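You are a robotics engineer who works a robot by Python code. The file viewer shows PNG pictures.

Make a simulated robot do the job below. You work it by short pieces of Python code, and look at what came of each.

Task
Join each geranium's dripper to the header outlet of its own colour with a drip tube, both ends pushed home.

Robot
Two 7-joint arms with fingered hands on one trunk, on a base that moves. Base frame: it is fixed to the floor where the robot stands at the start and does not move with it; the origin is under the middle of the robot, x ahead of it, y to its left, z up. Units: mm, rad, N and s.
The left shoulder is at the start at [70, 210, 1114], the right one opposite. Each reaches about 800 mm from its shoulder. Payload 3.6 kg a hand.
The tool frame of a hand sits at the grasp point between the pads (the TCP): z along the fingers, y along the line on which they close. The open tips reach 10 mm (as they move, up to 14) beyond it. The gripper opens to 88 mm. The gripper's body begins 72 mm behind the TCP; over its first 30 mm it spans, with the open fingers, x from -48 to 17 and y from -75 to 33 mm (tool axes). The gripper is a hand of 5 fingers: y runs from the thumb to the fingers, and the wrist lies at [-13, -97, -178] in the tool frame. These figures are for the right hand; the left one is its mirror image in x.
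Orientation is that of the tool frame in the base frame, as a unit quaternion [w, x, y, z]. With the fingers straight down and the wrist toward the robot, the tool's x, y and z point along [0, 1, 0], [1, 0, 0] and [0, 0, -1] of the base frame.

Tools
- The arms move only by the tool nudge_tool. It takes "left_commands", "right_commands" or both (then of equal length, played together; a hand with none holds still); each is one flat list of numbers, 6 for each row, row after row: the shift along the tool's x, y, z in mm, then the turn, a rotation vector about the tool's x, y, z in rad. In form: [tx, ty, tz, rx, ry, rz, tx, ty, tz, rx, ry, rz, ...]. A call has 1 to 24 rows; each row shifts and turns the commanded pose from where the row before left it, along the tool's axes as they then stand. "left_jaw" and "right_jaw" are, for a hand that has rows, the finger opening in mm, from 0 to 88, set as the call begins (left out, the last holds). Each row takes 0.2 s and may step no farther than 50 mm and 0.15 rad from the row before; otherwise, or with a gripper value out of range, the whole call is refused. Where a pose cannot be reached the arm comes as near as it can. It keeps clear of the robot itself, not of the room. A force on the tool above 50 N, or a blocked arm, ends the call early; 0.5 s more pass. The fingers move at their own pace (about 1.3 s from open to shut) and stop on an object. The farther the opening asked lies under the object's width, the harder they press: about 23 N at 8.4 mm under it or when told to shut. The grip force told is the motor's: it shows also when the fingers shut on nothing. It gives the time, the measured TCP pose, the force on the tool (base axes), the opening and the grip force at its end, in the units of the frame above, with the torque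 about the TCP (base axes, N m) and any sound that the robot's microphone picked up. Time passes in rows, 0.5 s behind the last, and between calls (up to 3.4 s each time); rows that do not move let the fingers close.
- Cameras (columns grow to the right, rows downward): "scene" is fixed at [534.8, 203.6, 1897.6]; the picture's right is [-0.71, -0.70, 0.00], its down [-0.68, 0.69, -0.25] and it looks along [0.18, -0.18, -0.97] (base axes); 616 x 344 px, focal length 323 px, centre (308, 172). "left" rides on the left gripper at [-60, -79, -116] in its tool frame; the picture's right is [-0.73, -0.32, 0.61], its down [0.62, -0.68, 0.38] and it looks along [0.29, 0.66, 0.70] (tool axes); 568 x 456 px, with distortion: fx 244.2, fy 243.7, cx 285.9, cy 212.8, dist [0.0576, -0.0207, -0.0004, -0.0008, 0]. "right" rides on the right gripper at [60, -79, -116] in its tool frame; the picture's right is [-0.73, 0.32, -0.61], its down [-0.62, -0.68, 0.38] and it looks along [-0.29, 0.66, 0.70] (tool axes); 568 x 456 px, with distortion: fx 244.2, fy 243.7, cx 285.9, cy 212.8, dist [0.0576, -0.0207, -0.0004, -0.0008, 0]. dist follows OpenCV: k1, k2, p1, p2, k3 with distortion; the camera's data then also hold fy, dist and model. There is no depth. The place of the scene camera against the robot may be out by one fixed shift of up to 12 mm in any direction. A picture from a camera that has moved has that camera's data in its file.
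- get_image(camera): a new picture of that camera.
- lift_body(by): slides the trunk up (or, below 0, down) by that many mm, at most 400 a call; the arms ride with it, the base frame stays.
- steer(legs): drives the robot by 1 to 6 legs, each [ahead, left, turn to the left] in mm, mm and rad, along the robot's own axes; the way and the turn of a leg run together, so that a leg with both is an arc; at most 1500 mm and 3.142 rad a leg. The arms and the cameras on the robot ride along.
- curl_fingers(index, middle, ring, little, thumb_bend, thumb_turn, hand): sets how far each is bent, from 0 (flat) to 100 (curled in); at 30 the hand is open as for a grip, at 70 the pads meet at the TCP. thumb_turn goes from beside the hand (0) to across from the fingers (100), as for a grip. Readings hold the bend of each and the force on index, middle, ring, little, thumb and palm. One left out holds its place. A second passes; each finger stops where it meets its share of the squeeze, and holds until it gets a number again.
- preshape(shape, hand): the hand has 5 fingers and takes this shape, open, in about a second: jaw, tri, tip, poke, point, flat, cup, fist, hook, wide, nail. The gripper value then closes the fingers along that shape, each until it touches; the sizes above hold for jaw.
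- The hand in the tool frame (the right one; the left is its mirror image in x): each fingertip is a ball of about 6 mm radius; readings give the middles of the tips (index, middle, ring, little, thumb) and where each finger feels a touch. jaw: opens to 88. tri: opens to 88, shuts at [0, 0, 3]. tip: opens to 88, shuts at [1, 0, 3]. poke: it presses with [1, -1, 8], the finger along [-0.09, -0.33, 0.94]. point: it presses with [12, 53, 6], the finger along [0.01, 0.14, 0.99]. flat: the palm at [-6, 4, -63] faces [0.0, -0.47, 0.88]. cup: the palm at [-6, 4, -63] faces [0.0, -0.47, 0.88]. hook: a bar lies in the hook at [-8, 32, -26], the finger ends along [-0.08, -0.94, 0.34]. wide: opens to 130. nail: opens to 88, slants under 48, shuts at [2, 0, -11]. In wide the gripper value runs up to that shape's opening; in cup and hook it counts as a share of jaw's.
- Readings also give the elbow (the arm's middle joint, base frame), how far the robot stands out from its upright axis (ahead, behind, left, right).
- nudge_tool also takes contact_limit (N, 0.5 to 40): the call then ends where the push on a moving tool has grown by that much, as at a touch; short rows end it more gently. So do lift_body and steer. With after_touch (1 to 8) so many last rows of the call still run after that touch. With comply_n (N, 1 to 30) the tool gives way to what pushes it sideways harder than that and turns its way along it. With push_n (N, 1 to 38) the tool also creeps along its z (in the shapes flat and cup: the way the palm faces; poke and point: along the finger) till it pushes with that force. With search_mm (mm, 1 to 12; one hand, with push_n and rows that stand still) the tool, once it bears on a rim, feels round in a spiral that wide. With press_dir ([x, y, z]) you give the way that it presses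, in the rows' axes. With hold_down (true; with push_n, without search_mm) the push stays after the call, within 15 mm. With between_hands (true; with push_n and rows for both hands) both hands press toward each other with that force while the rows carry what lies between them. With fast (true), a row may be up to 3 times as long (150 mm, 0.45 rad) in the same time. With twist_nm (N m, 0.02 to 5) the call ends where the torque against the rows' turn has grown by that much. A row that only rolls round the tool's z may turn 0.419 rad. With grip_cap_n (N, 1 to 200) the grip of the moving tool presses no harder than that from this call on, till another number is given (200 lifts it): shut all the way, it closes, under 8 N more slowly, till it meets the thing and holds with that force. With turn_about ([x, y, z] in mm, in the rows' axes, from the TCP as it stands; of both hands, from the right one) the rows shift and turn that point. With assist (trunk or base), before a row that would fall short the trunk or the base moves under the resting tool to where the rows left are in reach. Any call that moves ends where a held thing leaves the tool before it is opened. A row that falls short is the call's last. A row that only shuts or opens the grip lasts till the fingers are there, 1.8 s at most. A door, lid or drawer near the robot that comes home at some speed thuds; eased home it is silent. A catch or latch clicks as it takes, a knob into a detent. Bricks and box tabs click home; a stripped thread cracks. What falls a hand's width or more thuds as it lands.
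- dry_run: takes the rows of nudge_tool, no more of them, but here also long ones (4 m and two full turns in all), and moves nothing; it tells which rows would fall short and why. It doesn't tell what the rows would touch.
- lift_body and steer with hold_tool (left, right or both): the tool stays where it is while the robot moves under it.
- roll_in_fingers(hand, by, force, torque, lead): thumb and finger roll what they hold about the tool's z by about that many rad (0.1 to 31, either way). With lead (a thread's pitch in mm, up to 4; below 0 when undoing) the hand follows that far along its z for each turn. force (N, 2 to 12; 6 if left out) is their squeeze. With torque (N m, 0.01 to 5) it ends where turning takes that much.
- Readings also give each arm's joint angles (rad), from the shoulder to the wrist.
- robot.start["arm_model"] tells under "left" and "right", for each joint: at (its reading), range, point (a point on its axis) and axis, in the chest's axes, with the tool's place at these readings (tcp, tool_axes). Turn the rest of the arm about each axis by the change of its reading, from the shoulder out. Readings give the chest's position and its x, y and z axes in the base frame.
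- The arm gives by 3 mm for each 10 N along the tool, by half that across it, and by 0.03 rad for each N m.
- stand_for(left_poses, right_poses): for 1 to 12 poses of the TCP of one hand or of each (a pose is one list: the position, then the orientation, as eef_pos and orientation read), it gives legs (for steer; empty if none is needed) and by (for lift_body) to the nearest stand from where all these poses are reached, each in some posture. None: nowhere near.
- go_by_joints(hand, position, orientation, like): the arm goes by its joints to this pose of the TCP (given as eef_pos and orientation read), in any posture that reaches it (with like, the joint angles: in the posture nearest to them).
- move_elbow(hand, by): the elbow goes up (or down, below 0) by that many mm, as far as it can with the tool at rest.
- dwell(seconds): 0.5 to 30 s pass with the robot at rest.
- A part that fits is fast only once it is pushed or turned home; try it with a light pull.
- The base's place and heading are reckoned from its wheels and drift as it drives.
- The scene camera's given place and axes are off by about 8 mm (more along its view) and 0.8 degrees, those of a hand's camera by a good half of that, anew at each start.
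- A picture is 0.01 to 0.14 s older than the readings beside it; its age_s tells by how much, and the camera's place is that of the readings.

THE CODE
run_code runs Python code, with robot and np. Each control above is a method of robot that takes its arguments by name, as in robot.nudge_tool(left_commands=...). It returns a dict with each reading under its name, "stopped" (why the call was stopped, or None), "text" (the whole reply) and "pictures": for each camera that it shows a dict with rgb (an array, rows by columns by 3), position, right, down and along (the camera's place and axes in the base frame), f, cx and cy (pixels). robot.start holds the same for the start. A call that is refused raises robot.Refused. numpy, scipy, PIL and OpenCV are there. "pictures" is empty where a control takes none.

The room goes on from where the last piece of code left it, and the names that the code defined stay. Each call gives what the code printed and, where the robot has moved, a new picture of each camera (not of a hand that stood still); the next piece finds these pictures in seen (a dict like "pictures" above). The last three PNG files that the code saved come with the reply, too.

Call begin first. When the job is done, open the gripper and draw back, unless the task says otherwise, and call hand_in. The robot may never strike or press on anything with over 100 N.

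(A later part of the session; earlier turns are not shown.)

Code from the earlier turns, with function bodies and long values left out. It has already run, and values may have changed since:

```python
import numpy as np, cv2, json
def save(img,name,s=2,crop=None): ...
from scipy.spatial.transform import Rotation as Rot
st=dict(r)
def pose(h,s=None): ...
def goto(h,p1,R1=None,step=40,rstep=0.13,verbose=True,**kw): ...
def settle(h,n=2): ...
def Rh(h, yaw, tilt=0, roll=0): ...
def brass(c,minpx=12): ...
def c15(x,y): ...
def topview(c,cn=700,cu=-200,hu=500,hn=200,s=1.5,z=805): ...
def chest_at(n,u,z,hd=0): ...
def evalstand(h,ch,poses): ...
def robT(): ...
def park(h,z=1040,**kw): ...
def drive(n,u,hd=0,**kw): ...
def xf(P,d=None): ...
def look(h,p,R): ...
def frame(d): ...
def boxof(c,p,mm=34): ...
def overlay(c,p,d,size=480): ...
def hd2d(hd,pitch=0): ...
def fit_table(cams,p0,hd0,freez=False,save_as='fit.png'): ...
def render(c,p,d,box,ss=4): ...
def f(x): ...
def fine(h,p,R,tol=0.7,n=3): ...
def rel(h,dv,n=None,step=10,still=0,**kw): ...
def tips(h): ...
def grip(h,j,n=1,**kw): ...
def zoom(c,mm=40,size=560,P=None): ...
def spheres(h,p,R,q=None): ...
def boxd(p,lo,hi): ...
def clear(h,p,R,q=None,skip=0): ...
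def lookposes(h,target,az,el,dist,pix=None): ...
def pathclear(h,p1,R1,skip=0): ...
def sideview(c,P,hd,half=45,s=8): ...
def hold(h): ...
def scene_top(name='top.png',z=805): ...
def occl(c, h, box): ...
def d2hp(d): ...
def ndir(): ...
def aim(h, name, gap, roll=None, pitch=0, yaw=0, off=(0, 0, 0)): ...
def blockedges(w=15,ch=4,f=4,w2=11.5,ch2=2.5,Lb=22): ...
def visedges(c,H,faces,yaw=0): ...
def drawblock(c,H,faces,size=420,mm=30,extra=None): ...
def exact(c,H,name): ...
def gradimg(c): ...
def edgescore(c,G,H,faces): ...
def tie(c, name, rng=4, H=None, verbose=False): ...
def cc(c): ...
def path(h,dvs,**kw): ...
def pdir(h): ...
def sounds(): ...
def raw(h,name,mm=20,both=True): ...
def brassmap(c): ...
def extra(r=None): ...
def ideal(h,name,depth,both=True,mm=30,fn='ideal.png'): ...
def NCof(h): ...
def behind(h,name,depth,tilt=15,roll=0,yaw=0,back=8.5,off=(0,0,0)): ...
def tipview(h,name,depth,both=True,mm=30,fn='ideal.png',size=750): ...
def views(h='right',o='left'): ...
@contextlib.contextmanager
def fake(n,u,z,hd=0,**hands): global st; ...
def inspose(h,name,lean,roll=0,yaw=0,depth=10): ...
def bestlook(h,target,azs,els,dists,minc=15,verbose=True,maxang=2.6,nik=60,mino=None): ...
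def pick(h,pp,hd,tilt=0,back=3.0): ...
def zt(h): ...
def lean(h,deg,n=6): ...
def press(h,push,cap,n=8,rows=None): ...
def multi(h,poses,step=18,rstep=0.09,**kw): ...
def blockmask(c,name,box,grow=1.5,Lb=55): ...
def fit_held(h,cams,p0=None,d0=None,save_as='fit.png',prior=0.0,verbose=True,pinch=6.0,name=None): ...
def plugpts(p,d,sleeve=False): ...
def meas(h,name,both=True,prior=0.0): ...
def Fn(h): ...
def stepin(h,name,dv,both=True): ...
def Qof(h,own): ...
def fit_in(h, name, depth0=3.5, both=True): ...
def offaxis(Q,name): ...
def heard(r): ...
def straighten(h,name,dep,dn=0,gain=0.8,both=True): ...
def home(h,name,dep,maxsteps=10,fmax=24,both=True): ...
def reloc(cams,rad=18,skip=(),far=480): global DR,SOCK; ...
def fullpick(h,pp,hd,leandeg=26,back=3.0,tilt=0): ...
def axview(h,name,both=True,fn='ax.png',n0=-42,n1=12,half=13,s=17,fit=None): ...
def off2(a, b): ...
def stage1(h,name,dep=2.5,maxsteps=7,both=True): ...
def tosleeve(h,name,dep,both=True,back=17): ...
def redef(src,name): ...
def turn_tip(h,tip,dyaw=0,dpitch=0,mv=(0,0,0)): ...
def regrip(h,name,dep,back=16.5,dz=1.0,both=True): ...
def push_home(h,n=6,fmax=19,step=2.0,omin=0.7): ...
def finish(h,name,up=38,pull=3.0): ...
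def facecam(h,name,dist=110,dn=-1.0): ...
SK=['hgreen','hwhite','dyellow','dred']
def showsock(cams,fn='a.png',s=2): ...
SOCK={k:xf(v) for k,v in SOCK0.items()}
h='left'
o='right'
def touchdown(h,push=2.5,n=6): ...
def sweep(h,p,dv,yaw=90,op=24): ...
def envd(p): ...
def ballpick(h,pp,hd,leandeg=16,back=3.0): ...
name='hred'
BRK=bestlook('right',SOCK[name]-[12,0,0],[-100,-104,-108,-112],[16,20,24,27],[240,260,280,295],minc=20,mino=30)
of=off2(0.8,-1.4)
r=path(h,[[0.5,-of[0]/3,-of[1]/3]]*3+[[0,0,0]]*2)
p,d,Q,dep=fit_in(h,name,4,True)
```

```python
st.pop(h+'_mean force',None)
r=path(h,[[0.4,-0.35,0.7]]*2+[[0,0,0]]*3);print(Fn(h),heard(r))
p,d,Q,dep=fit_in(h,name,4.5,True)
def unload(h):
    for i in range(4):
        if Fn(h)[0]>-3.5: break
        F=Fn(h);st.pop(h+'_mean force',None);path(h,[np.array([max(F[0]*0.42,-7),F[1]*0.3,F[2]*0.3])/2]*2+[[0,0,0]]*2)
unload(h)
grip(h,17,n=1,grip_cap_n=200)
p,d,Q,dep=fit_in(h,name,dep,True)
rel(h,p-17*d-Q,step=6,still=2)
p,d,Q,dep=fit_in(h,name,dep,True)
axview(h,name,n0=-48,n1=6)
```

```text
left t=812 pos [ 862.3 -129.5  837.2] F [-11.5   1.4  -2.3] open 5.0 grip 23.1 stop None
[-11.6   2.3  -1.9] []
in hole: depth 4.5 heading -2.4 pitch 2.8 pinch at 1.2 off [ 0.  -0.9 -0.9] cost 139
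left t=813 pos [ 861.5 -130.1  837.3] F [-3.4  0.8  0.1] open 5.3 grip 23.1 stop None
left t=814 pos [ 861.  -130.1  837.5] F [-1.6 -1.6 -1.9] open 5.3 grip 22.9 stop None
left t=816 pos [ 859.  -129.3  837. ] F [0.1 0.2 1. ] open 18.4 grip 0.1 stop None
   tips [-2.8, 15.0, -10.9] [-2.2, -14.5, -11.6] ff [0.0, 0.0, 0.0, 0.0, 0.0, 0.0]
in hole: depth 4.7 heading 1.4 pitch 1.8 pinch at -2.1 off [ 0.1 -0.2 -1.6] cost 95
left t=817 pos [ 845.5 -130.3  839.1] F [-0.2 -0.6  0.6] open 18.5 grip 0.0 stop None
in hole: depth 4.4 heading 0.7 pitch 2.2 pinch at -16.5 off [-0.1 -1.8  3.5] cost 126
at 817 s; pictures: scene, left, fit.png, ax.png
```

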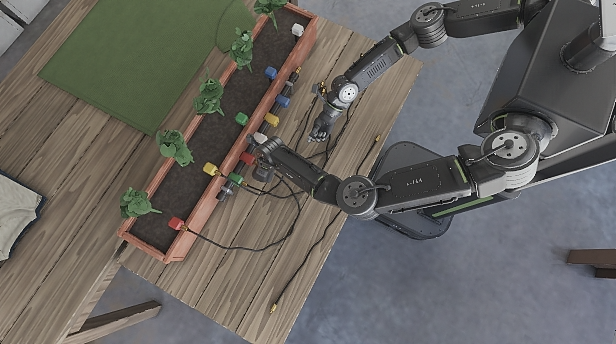

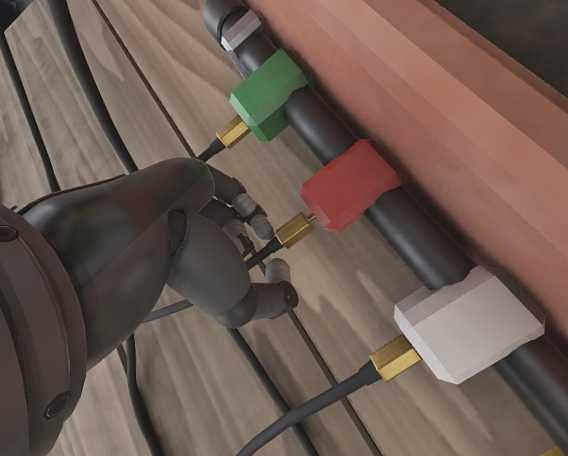

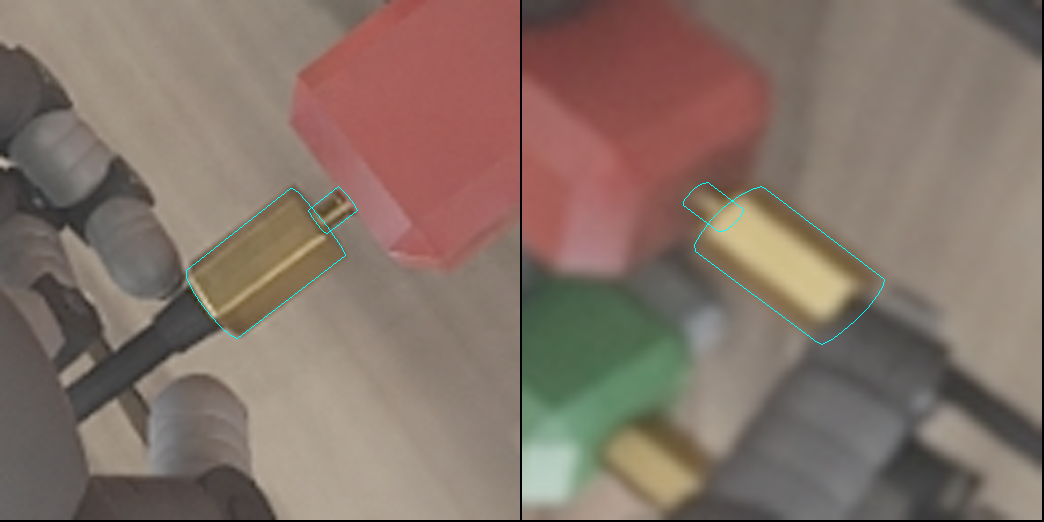

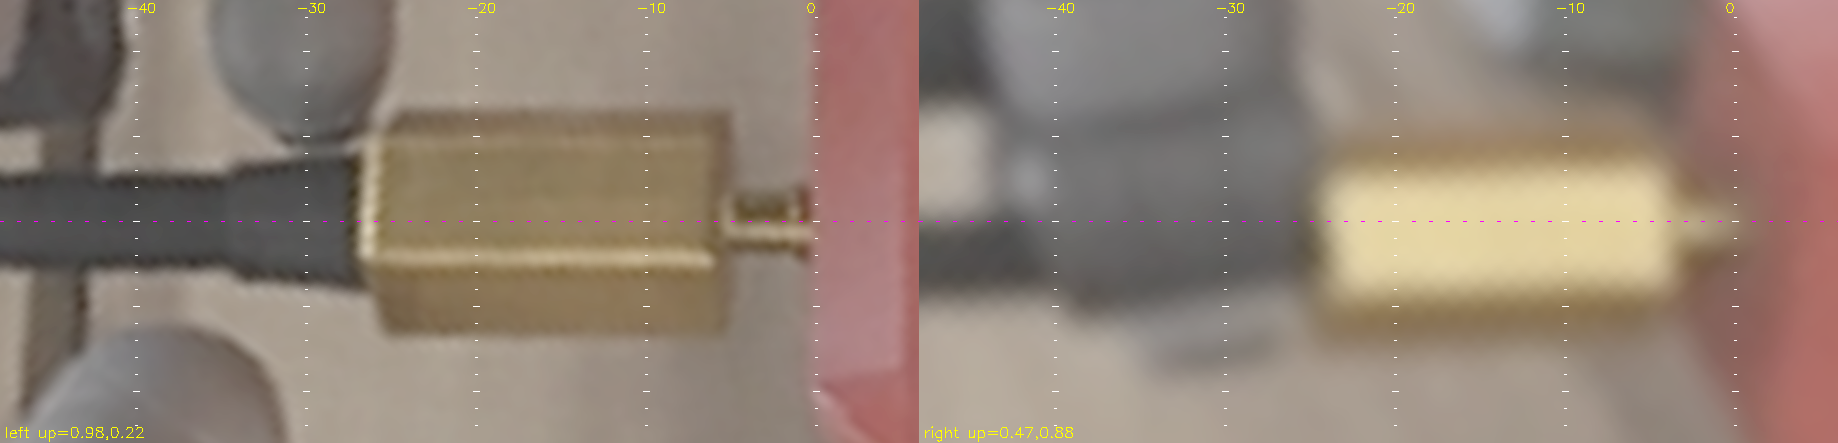

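```python
print((tips(h)[[0,4]]-SOCK[name]).round(1), pose(h)[1].round(2))
p_,R_=pose(h);Qp=p_+R_@NCof(h)
Rn=Rh(h,0,10,25);print(np.degrees(Rot.from_matrix(Rn@R_.T).as_rotvec()))
goto(h,Qp+[-1.0,0.6,-2.0]-Rn@NCof(h),Rn,step=3,rstep=0.04);settle(h,2)
print((tips(h)[[0,4]]-SOCK[name]).round(1))
axview(h,name,n0=-48,n1=6)
```

```text
[[-31.9  12.8  -6. ]
 [-34.8 -13.6   7. ]] [[-1.   0.1  0.2]
 [ 0.   0.9 -0.4]
 [-0.2 -0.4 -0.9]]
[-0.   1.1  4.3]
left t=818 pos [ 844.8 -129.8  836.9] F [-0.4 -1.  -0.6] open 18.5 grip 0.0 stop None
   err [ 0.3 -0.  -0.2] rot 0.006
[[-34.   13.5  -8.3]
 [-34.7 -13.    4.7]]
at 818 s; pictures: scene, left, ax.png
```

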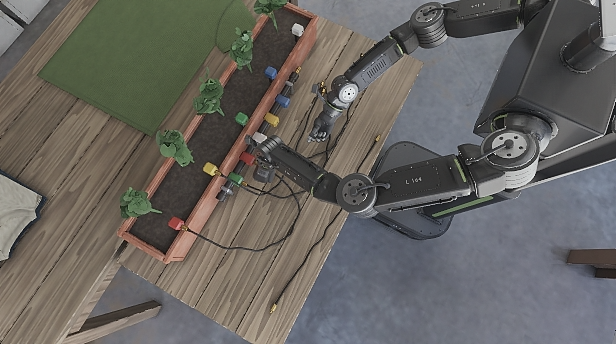

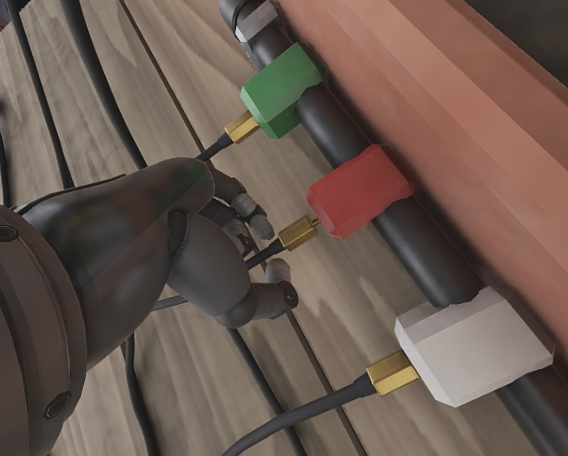

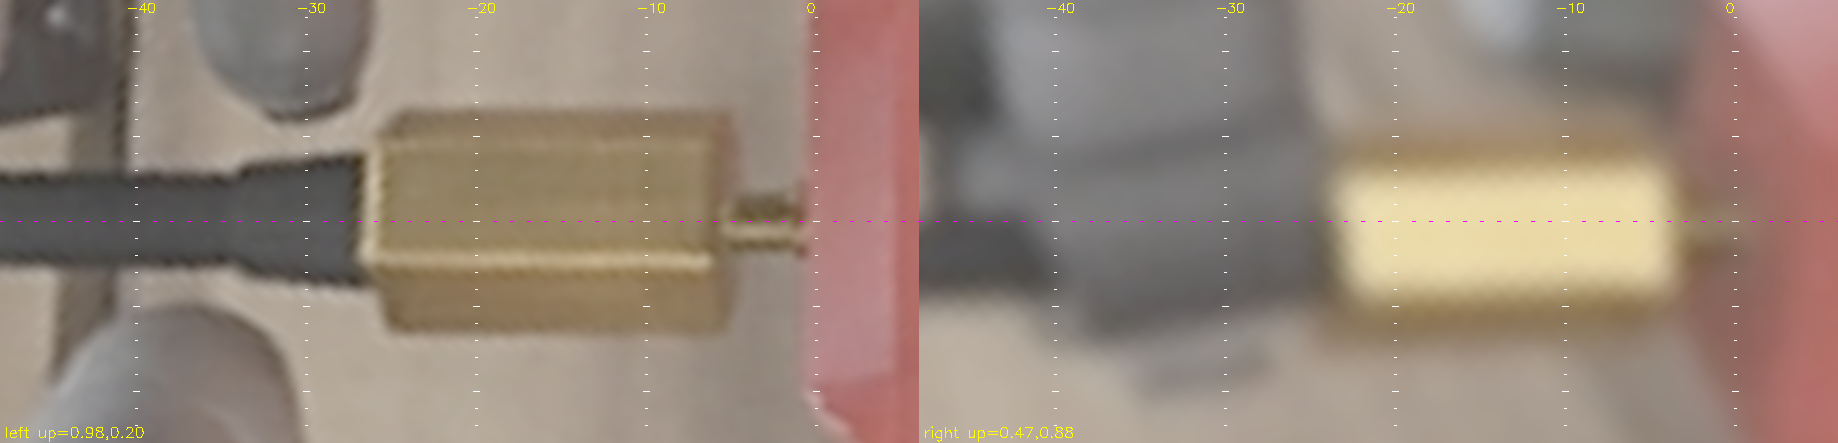

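```python
rel(h,[0,0.4,1.1],n=1,still=2)
grip(h,0,n=5,grip_cap_n=5);hold(h)
grip(h,0,n=2,grip_cap_n=13);hold(h);st.pop(h+'_mean force',None)
axview(h,name,n0=-48,n1=6)
```

```text
left t=819 pos [ 844.8 -129.3  838.3] F [-0.4  0.4 -0.5] open 18.5 grip 0.1 stop None
left t=821 pos [ 844.6 -129.2  838.2] F [-0.9 -0.3  0.3] open 2.6 grip 4.3 stop None
   tips [-2.4, 5.5, -8.8] [-2.0, -10.2, -11.5] ff [3.3, 0.1, 0.0, 0.0, 3.0, 0.0]
   tips [-2.4, 5.5, -8.8] [-2.0, -10.2, -11.5] ff [3.3, 0.1, 0.0, 0.0, 3.0, 0.0] ['left_touch: [[-3.3, 2.9, -9.1], -, -, -, [-3.6, -4.9, -11.0]]']
left t=822 pos [ 844.6 -129.1  838.2] F [-0.1  0.3  0.2] open 1.8 grip 13.1 stop None
   tips [-2.7, 5.4, -9.7] [-2.0, -10.2, -11.5] ff [6.7, 0.0, 0.0, 0.1, 6.1, 0.1]
   tips [-2.7, 5.4, -9.7] [-2.0, -10.2, -11.5] ff [6.7, 0.0, 0.0, 0.1, 6.1, 0.1] ['left_touch: [[-4.0, 2.6, -10.3], -, -, -, [-2.6, -4.1, -11.0]]']
at 822 s; pictures: scene, left, ax.png
```

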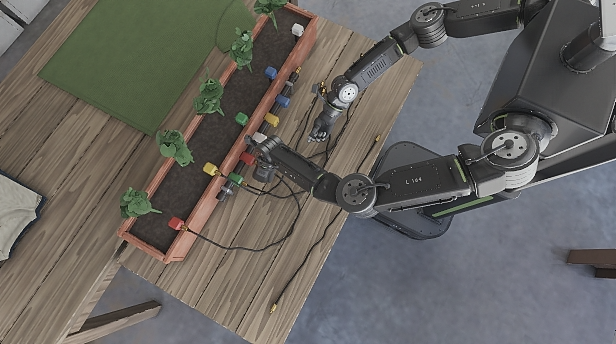

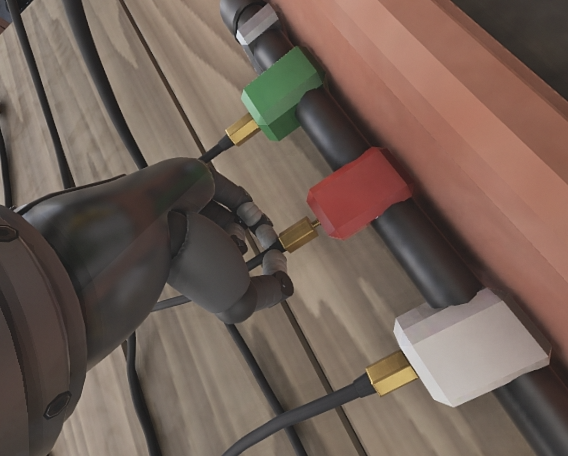

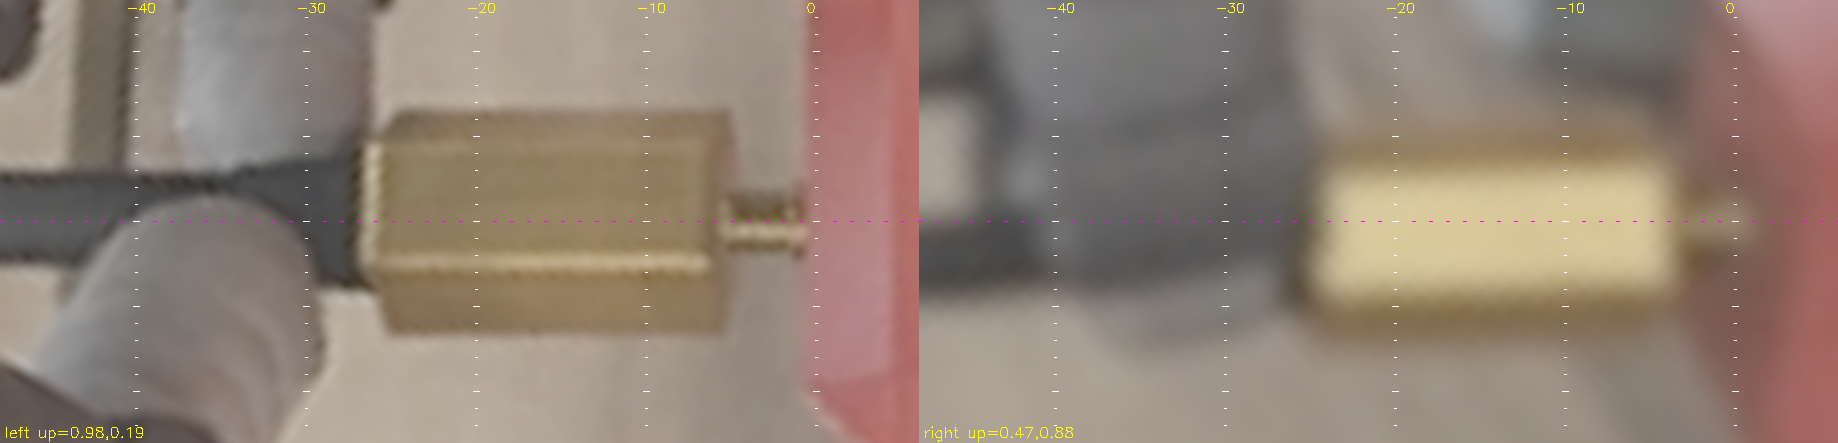

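```python
sn=push_home(h,5,fmax=13);print(sn)
p,d,Q,dep=fit_in(h,name,6,True)
axview(h,name,n0=-48,n1=6)
```

```text
left t=823 pos [ 845.  -129.   837.8] F [-3.8  0.6 -0.6] open 1.8 grip 13.1 stop None
   F [-2.9 -0.1  0. ] []
left t=824 pos [ 846.6 -127.5  838. ] F [-8.8 -0.1  0.7] open 1.8 grip 13.1 stop None
   F [-8.4  0.2  0. ] []
left t=824 pos [ 847.1 -127.8  836.5] F [-10.9   0.3   0.7] open 1.8 grip 12.5 stop None
   F [-11.6   0.1   0.6] []
left t=825 pos [ 848.6 -128.2  836.8] F [-10.8   0.2   1.1] open 2.0 grip 13.6 stop None
   F [-12.3   0.3  -0.1] []
left t=826 pos [ 850.5 -127.5  837.1] F [-13.5   1.   -0.9] open 2.0 grip 12.8 stop None
   F [-13.7   1.2   0.1] []
False
in hole: depth 4.6 heading -1.0 pitch 5.0 pinch at -12.2 off [-0.2  0.8  2.2] cost 122
at 826 s; pictures: scene, left, fit.png, ax.png
```

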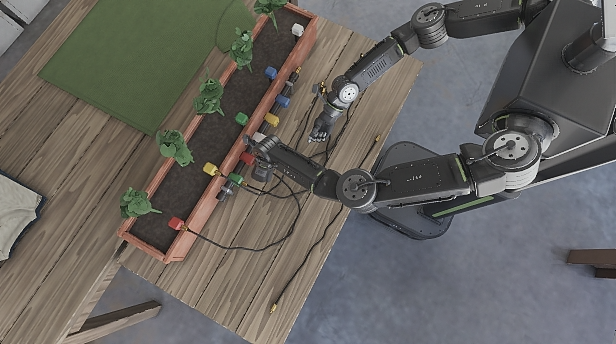

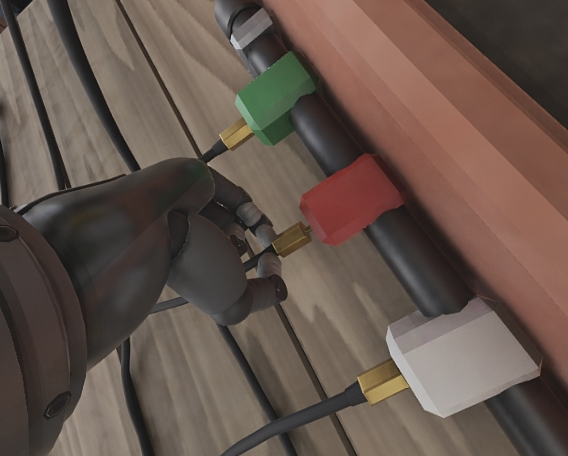

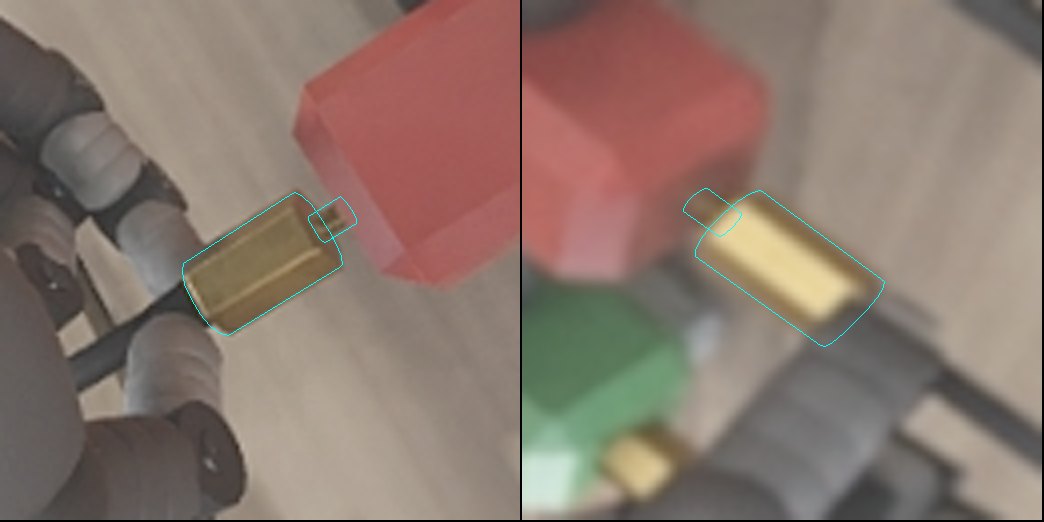

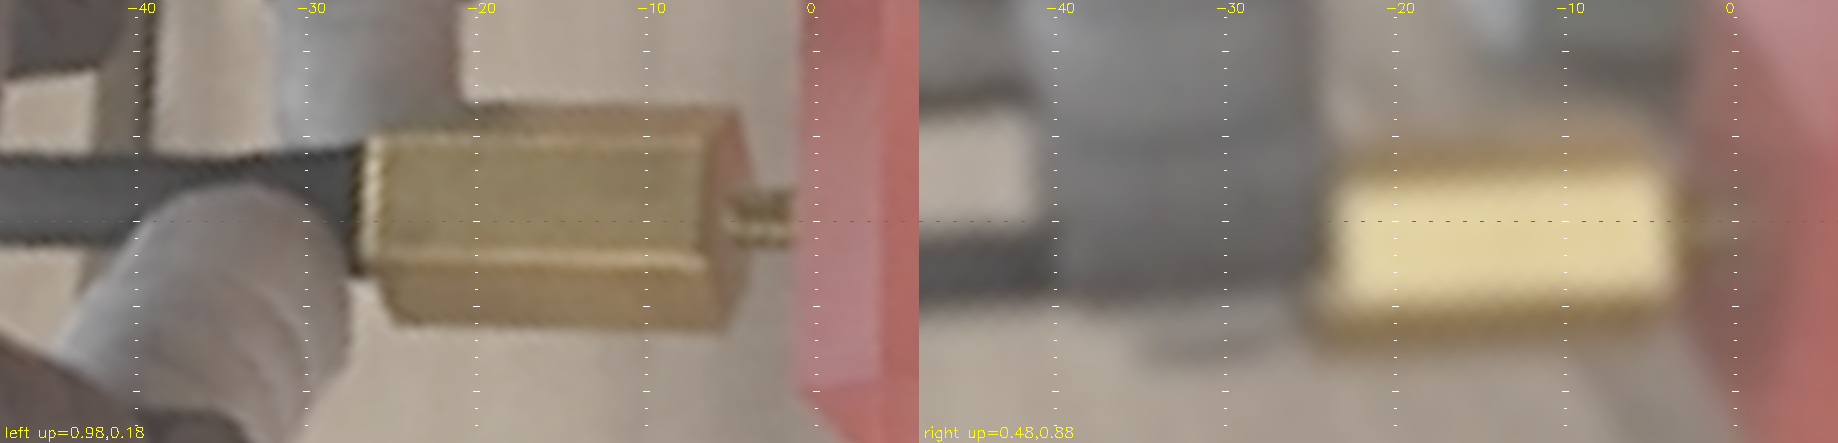

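```python
st.pop(h+'_mean force',None)
r=path(h,[[0.1,-0.5,0.9]]*2+[[0,0,0]]*3);print(Fn(h),heard(r))
p,d,Q,dep=fit_in(h,name,5,True);hold(h)
axview(h,name,n0=-48,n1=6)
```

```text
left t=827 pos [ 850.3 -129.3  838.5] F [-14.3   1.3  -1.8] open 2.0 grip 12.5 stop None
[-13.4   1.7  -0.5] []
in hole: depth 5.0 heading 1.5 pitch 2.2 pinch at -12.3 off [-0.1  1.   1.5] cost 119
   tips [-2.7, 6.0, -9.6] [0.5, -9.0, -11.9] ff [13.0, 0.0, 0.0, 0.0, 8.6, 0.1] ['left_touch: [[-4.2, 2.6, -8.4], -, -, -, [1.7, -5.4, -11.5]]']
at 827 s; pictures: scene, fit.png, ax.png
```

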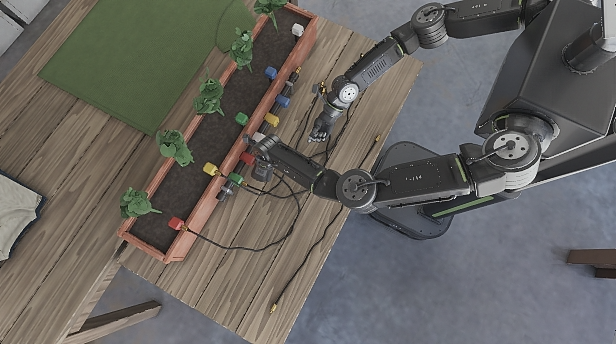

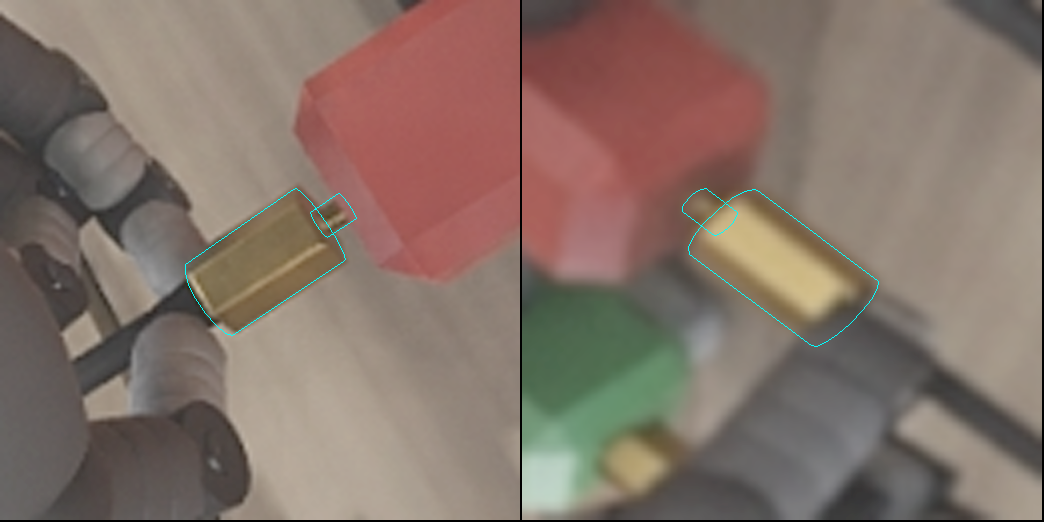

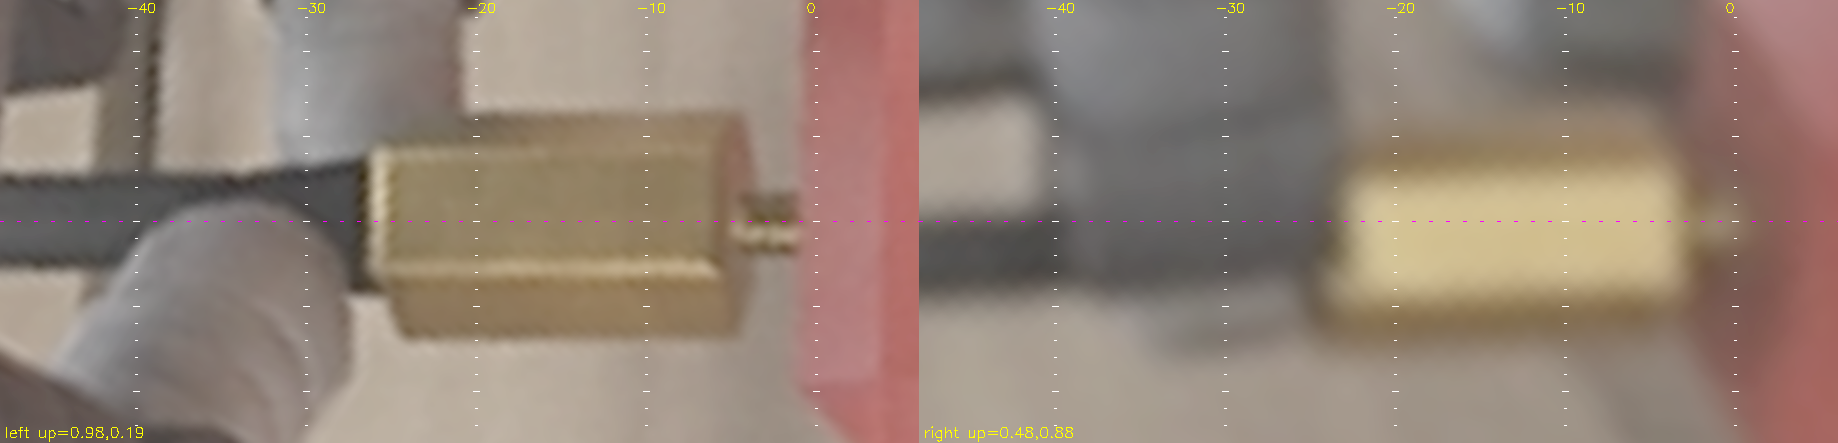

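```python
sn,dep=home(h,name,5.2,maxsteps=3)
print(sn,dep);hold(h)
axview(h,name,n0=-48,n1=6)
```

```text
in hole: depth 5.1 heading 1.7 pitch 2.1 pinch at -12.3 off [-0.1  1.1  1.5] cost 121
left t=828 pos [ 851.8 -128.1  838.8] F [-14.9   2.6  -0.6] open 1.9 grip 13.1 stop None
   moved [2.  0.7 0.9] F [-15.4   2.7  -0.9] []
in hole: depth 6.0 heading -0.5 pitch 3.1 pinch at -11.3 off [-0.1  0.7  1.5] cost 105
left t=829 pos [ 852.6 -129.2  841.2] F [-14.7   2.4  -0.7] open 1.8 grip 13.5 stop None
   moved [ 0.  -0.3  1.4] F [-14.2   2.   -1.3] []
in hole: depth 6.1 heading -0.5 pitch -0.2 pinch at -11.4 off [0.  0.6 1.5] cost 98
left t=830 pos [ 856.5 -128.9  840.3] F [-12.1   1.3  -0.6] open 1.8 grip 13.0 stop None
   moved [ 2.  -0.3 -0.1] F [-12.2   1.7  -0.8] ['heard: snap']
in hole: depth 9.2 heading 0.9 pitch -2.3 pinch at -11.2 off [0.  0.9 1.2] cost 84
True 9.196325714837231
   tips [-2.7, 6.0, -9.6] [-0.2, -9.3, -12.6] ff [17.2, 0.0, 0.0, 0.0, 9.5, 0.1] ['left_touch: [[-3.6, 4.1, -9.0], -, -, -, [-1.0, -4.8, -10.8]]', 'heard: snap']
at 830 s; pictures: scene, left, fit.png, ax.png
```

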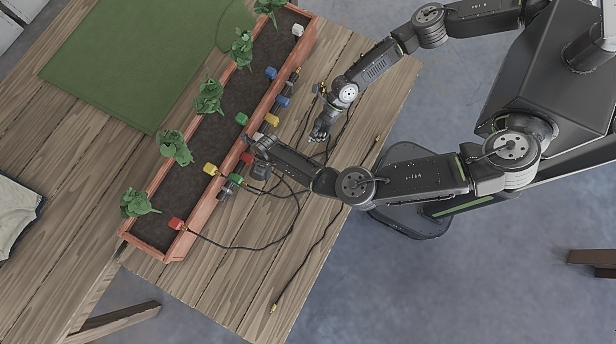

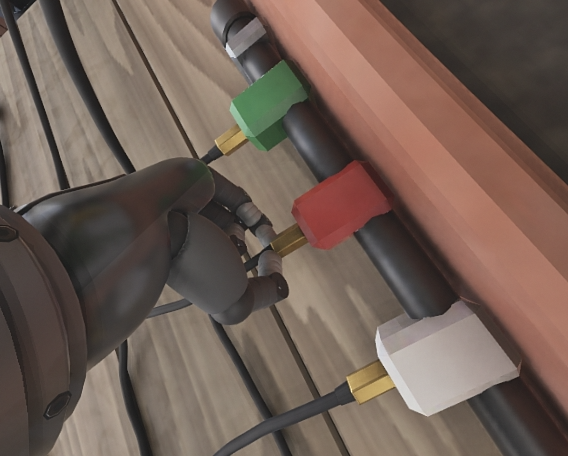

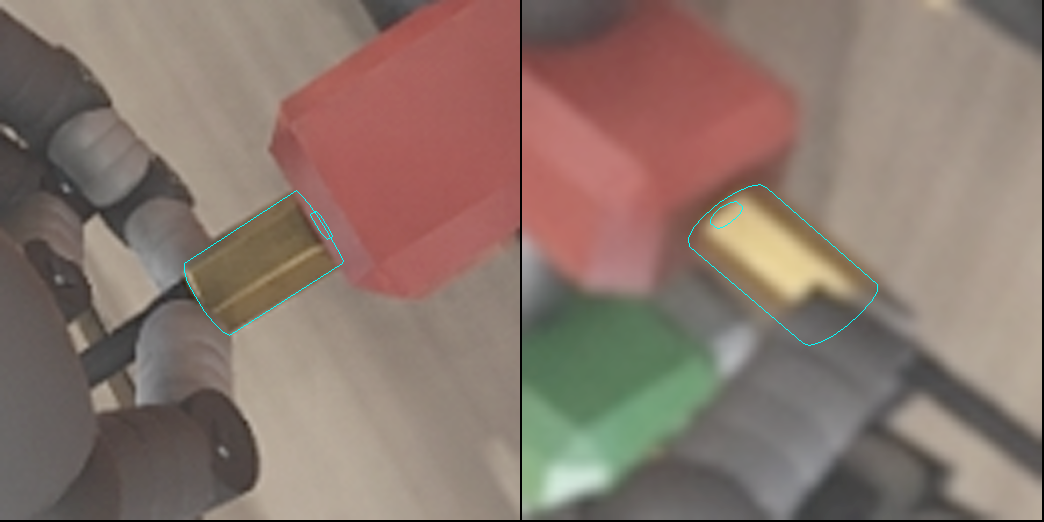

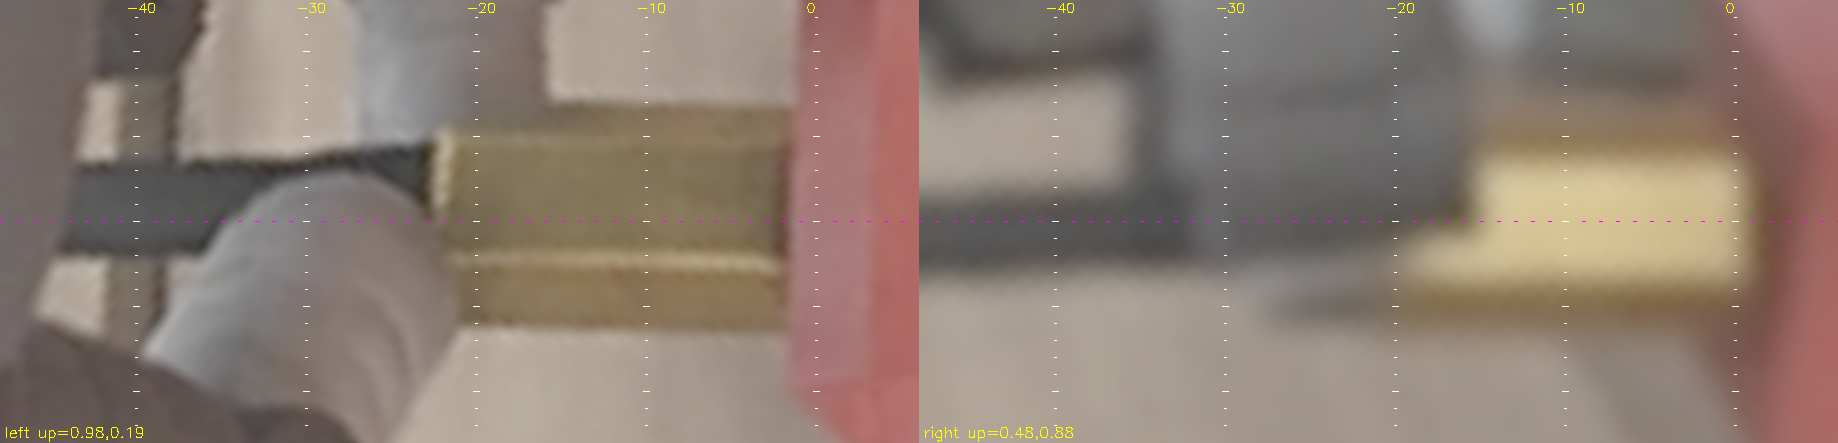

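```python
for i in range(2):
    st.pop(h+'_mean force',None);r=path(h,[[1,-0.15,-0.1]]*2+[[0,0,0]]*2);print(Fn(h),heard(r))
    if Fn(h)[0]<-18: break
p,d,Q,dep=fit_in(h,name,9.3,True)
finish(h,name)
p,d,Q,dep=fit_in(h,name,9.3,True)
```

```text
left t=831 pos [ 856.1 -129.2  839.7] F [-14.1   0.6   0.1] open 1.8 grip 12.7 stop None
[-13.9   2.2  -0.5] []
left t=832 pos [ 856.3 -129.4  839.5] F [-16.1   1.9  -0.1] open 2.0 grip 13.3 stop None
[-16.6   2.1   0.2] []
in hole: depth 9.7 heading 3.4 pitch -4.1 pinch at -10.7 off [-0.1  1.3  0.2] cost 103
left t=833 pos [ 855.5 -129.2  839.5] F [-8.1  1.3 -0.3] open 2.0 grip 12.5 stop None
[-8.4  1.   0.4] []
left t=834 pos [ 852.7 -129.7  840.6] F [2.2 1.  0.2] open 1.7 grip 13.1 stop None
[ 2.2  0.4 -0.3] []
left t=835 pos [ 853.6 -130.1  841.9] F [0.  0.4 0.3] open 27.0 grip 0.1 stop None
   tips [-1.5, 20.8, -11.1] [-2.4, -20.2, -11.4] ff [0.0, 0.0, 0.1, 0.1, 0.0, 0.1]
left t=836 pos [ 847.  -129.3  839.4] F [-1.2  0.2  0.2] open 27.0 grip 0.0 stop None
in hole: depth 9.2 heading 3.1 pitch -2.8 pinch at -20.5 off [-0.   1.5  0.7] cost 91
at 836 s; pictures: scene, left, ax.png, fit.png
```

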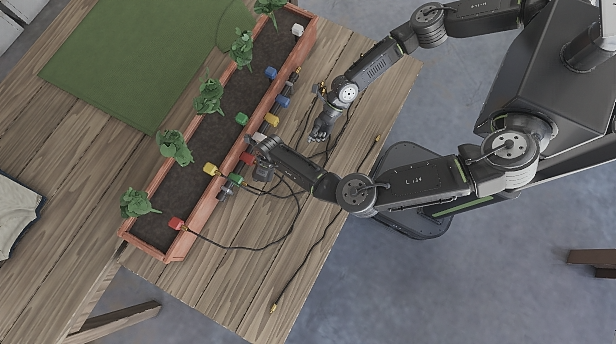

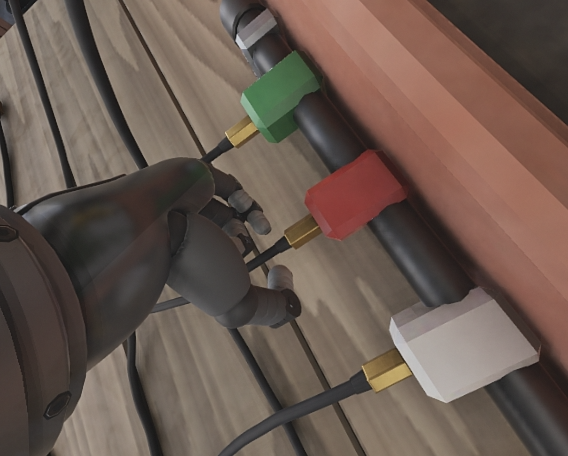

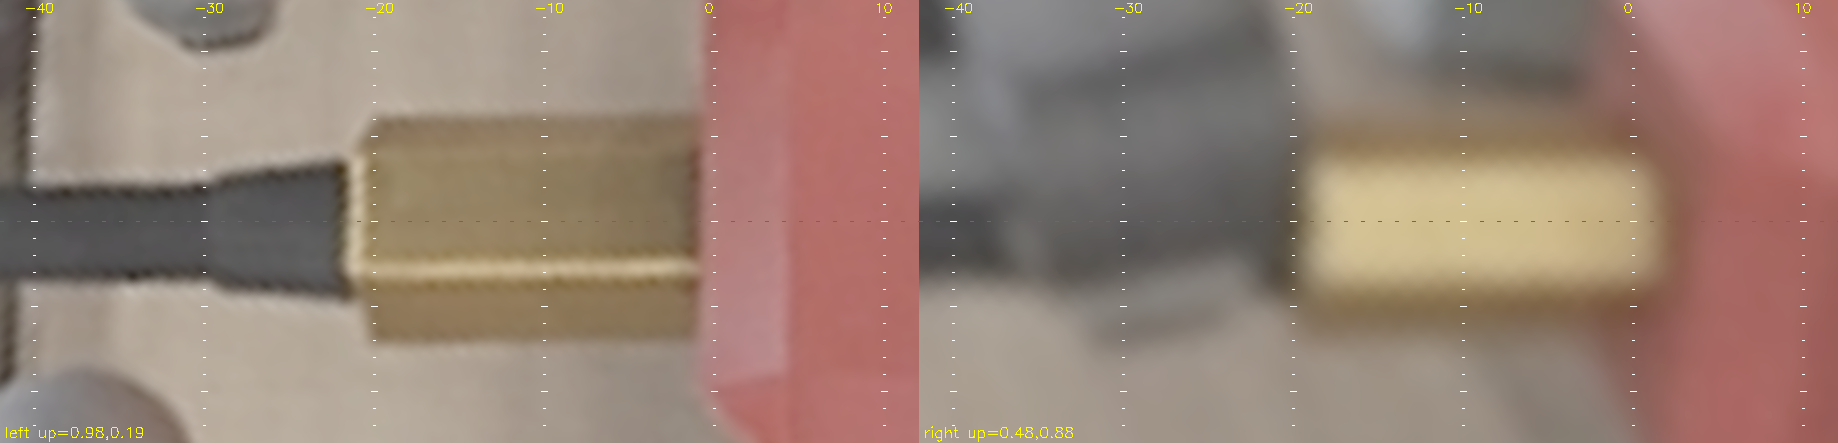

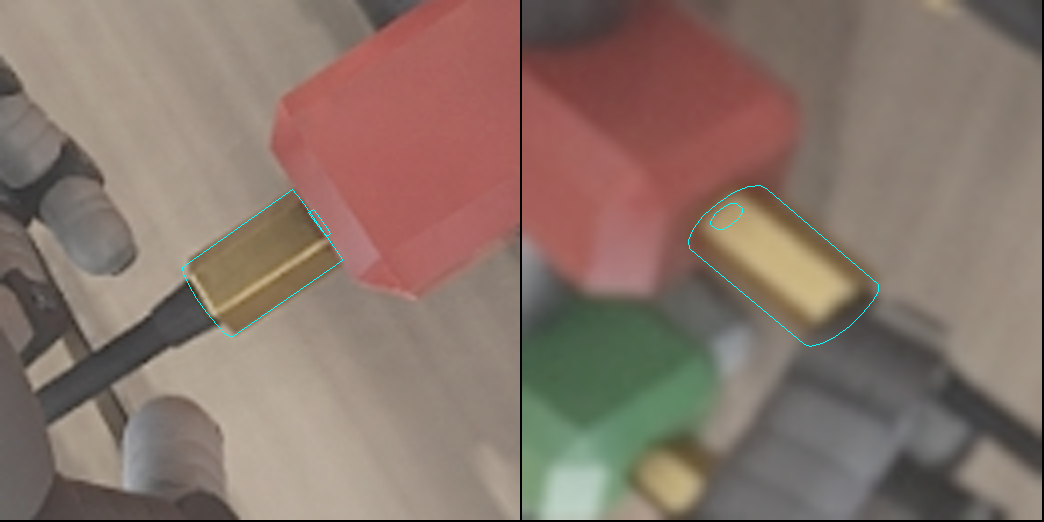

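```python
SK.append('hred')
rel(h,[-22,14,36],step=12);rel(h,[-40,0,40],step=20)
goto(o,BRK[0]+[-20,-150,80],BRK[1]);park(o)
print(np.round(st[o+'_joint angles'],2))
c1=look(h,[720,-330,930],Rh(h,80,10))
c2=look(h,[770,-450,880],Rh(h,88,12))
save(np.vstack([topview(cc(c1),740,-330,260,130,2.6,803),topview(cc(c2),770,-540,260,130,2.6,803)]),'a.png',1)
```

```text
left t=837 pos [ 823.5 -117.1  877.3] F [ 0.4 -0.3 -0.5] open 27.0 grip 0.1 stop None
left t=838 pos [ 782.9 -115.9  917.6] F [ 0.6 -0.8  0.3] open 27.0 grip 0.0 stop None
right t=840 pos [ 721.4 -409.8  976.2] F [-0.  -0.5  0.4] open 26.9 grip 0.2 stop None
   err [-2.9 -0.9  1.6] rot 0.007
right t=844 pos [ 730.4 -730.7 1038.2] F [0.  0.8 0.7] open 26.9 grip 0.1 stop None
   err [ 0.6  0.7 -1.8] rot 0.005
[ 1.7  1.3 -2.   2.2  0.5 -0.7  1.6]
at 851 s; pictures: scene, right, left, a.png
```

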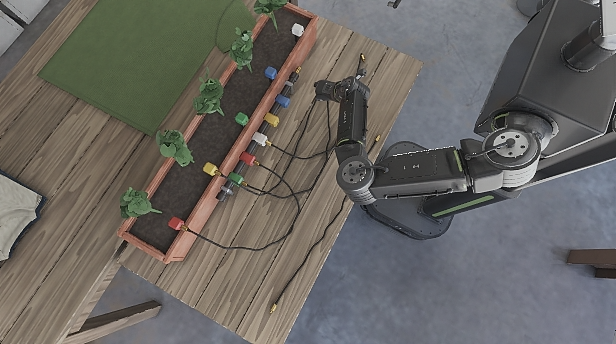

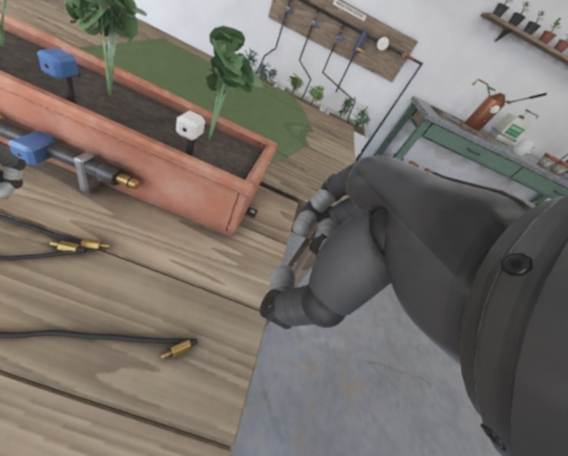

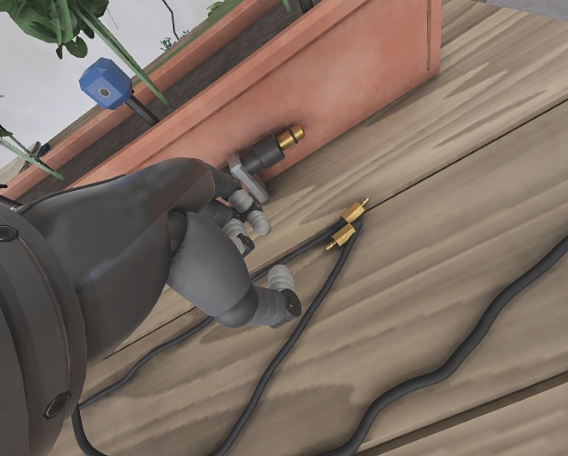

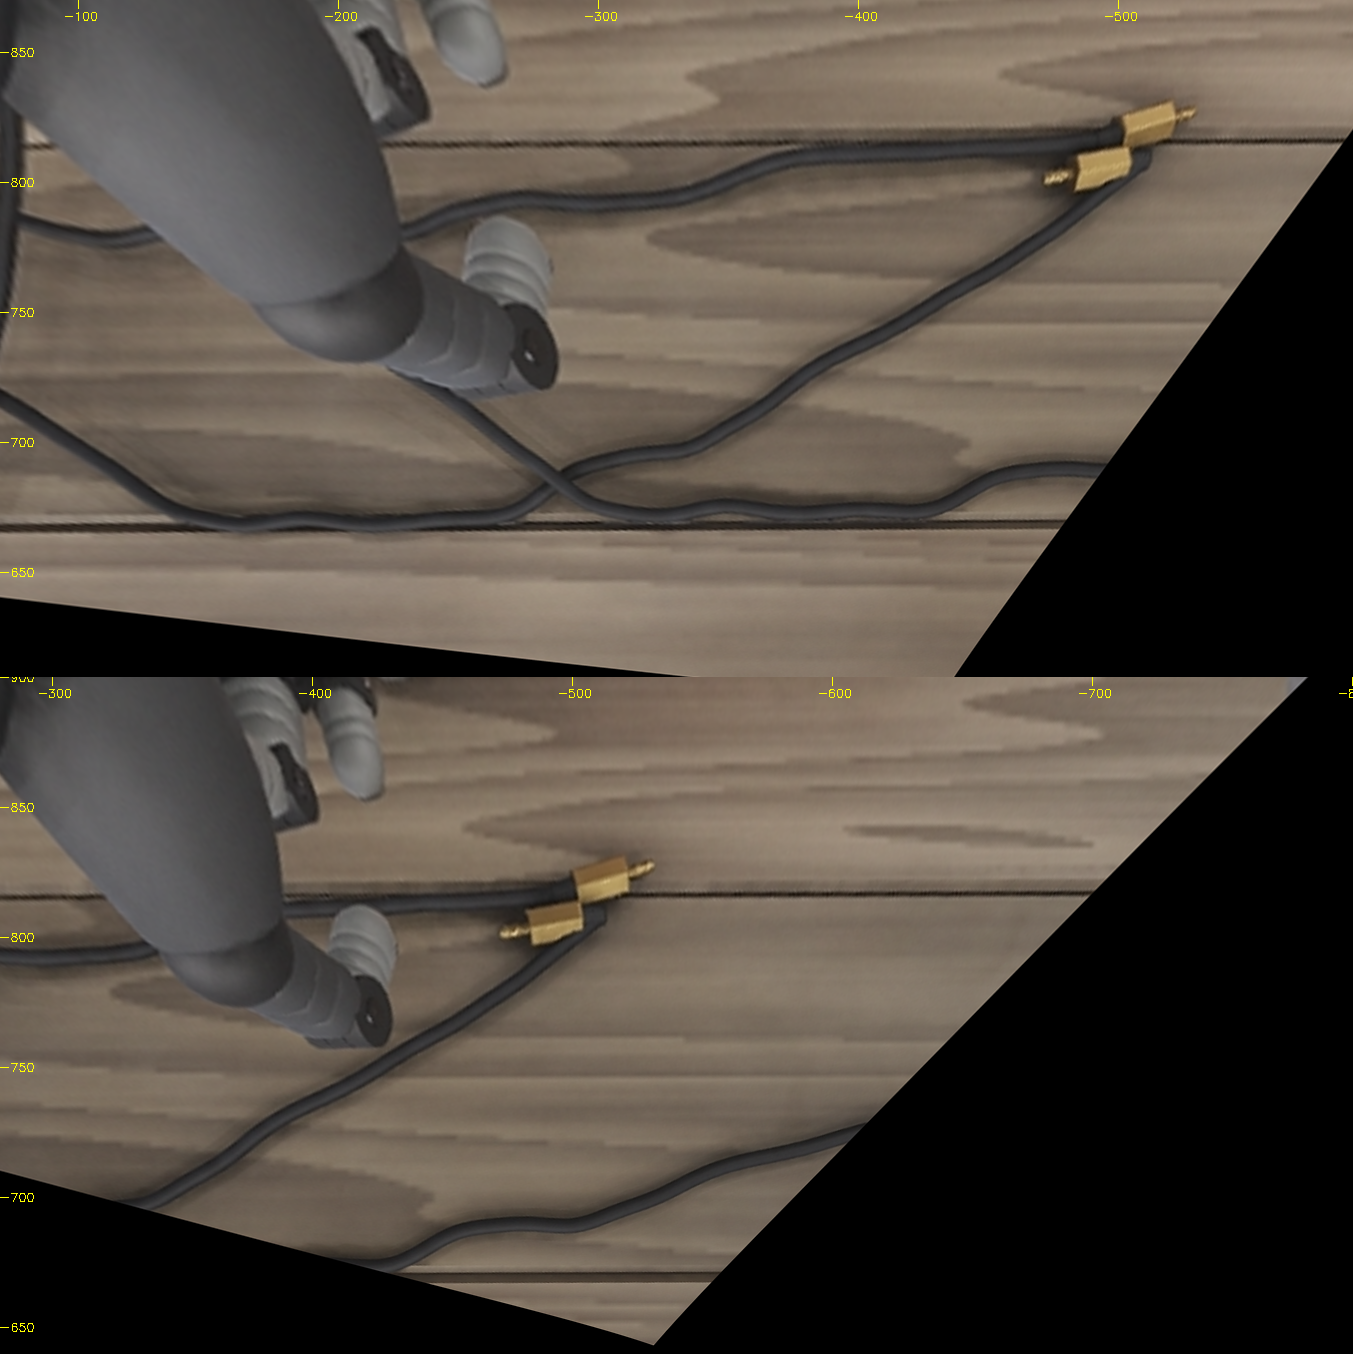

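```python
sweep(h,[775,-462],[-62,5],yaw=80)
c2=look(h,[770,-450,880],Rh(h,88,12))
save(topview(cc(c2),770,-540,200,130,3.2,803),'a.png',1)
```

```text
left t=851 pos [ 770.  -450.   880.6] F [-0.1  0.  -0.9] open 23.1 grip 0.1 stop None
   tips [-1.5, 16.9, -10.5] [-2.1, -17.8, -10.7] ff [0.0, 0.0, 0.0, 0.1, 0.0, 0.0]
left t=855 pos [ 774.5 -462.4  796.5] F [-0.   0.2  0.3] open 23.4 grip 0.1 stop None
   tips [[791.8, -460.8, 806.6], [769.9, -456.4, 834.8], [765.0, -443.2, 842.3], [762.7, -435.0, 847.6], [756.0, -466.7, 807.0]]
left t=858 pos [ 712.5 -456.3  795.6] F [0.8 0.4 1.9] open 23.7 grip 0.2 stop None
None
left t=858 pos [ 720.3 -457.   798.3] F [0.6 0.  1.1] open 23.7 grip 0.0 stop None
left t=859 pos [ 722.2 -455.7  826.5] F [ 0.4  0.8 -0.4] open 23.7 grip 0.1 stop None
at 861 s; pictures: scene, left, a.png
```

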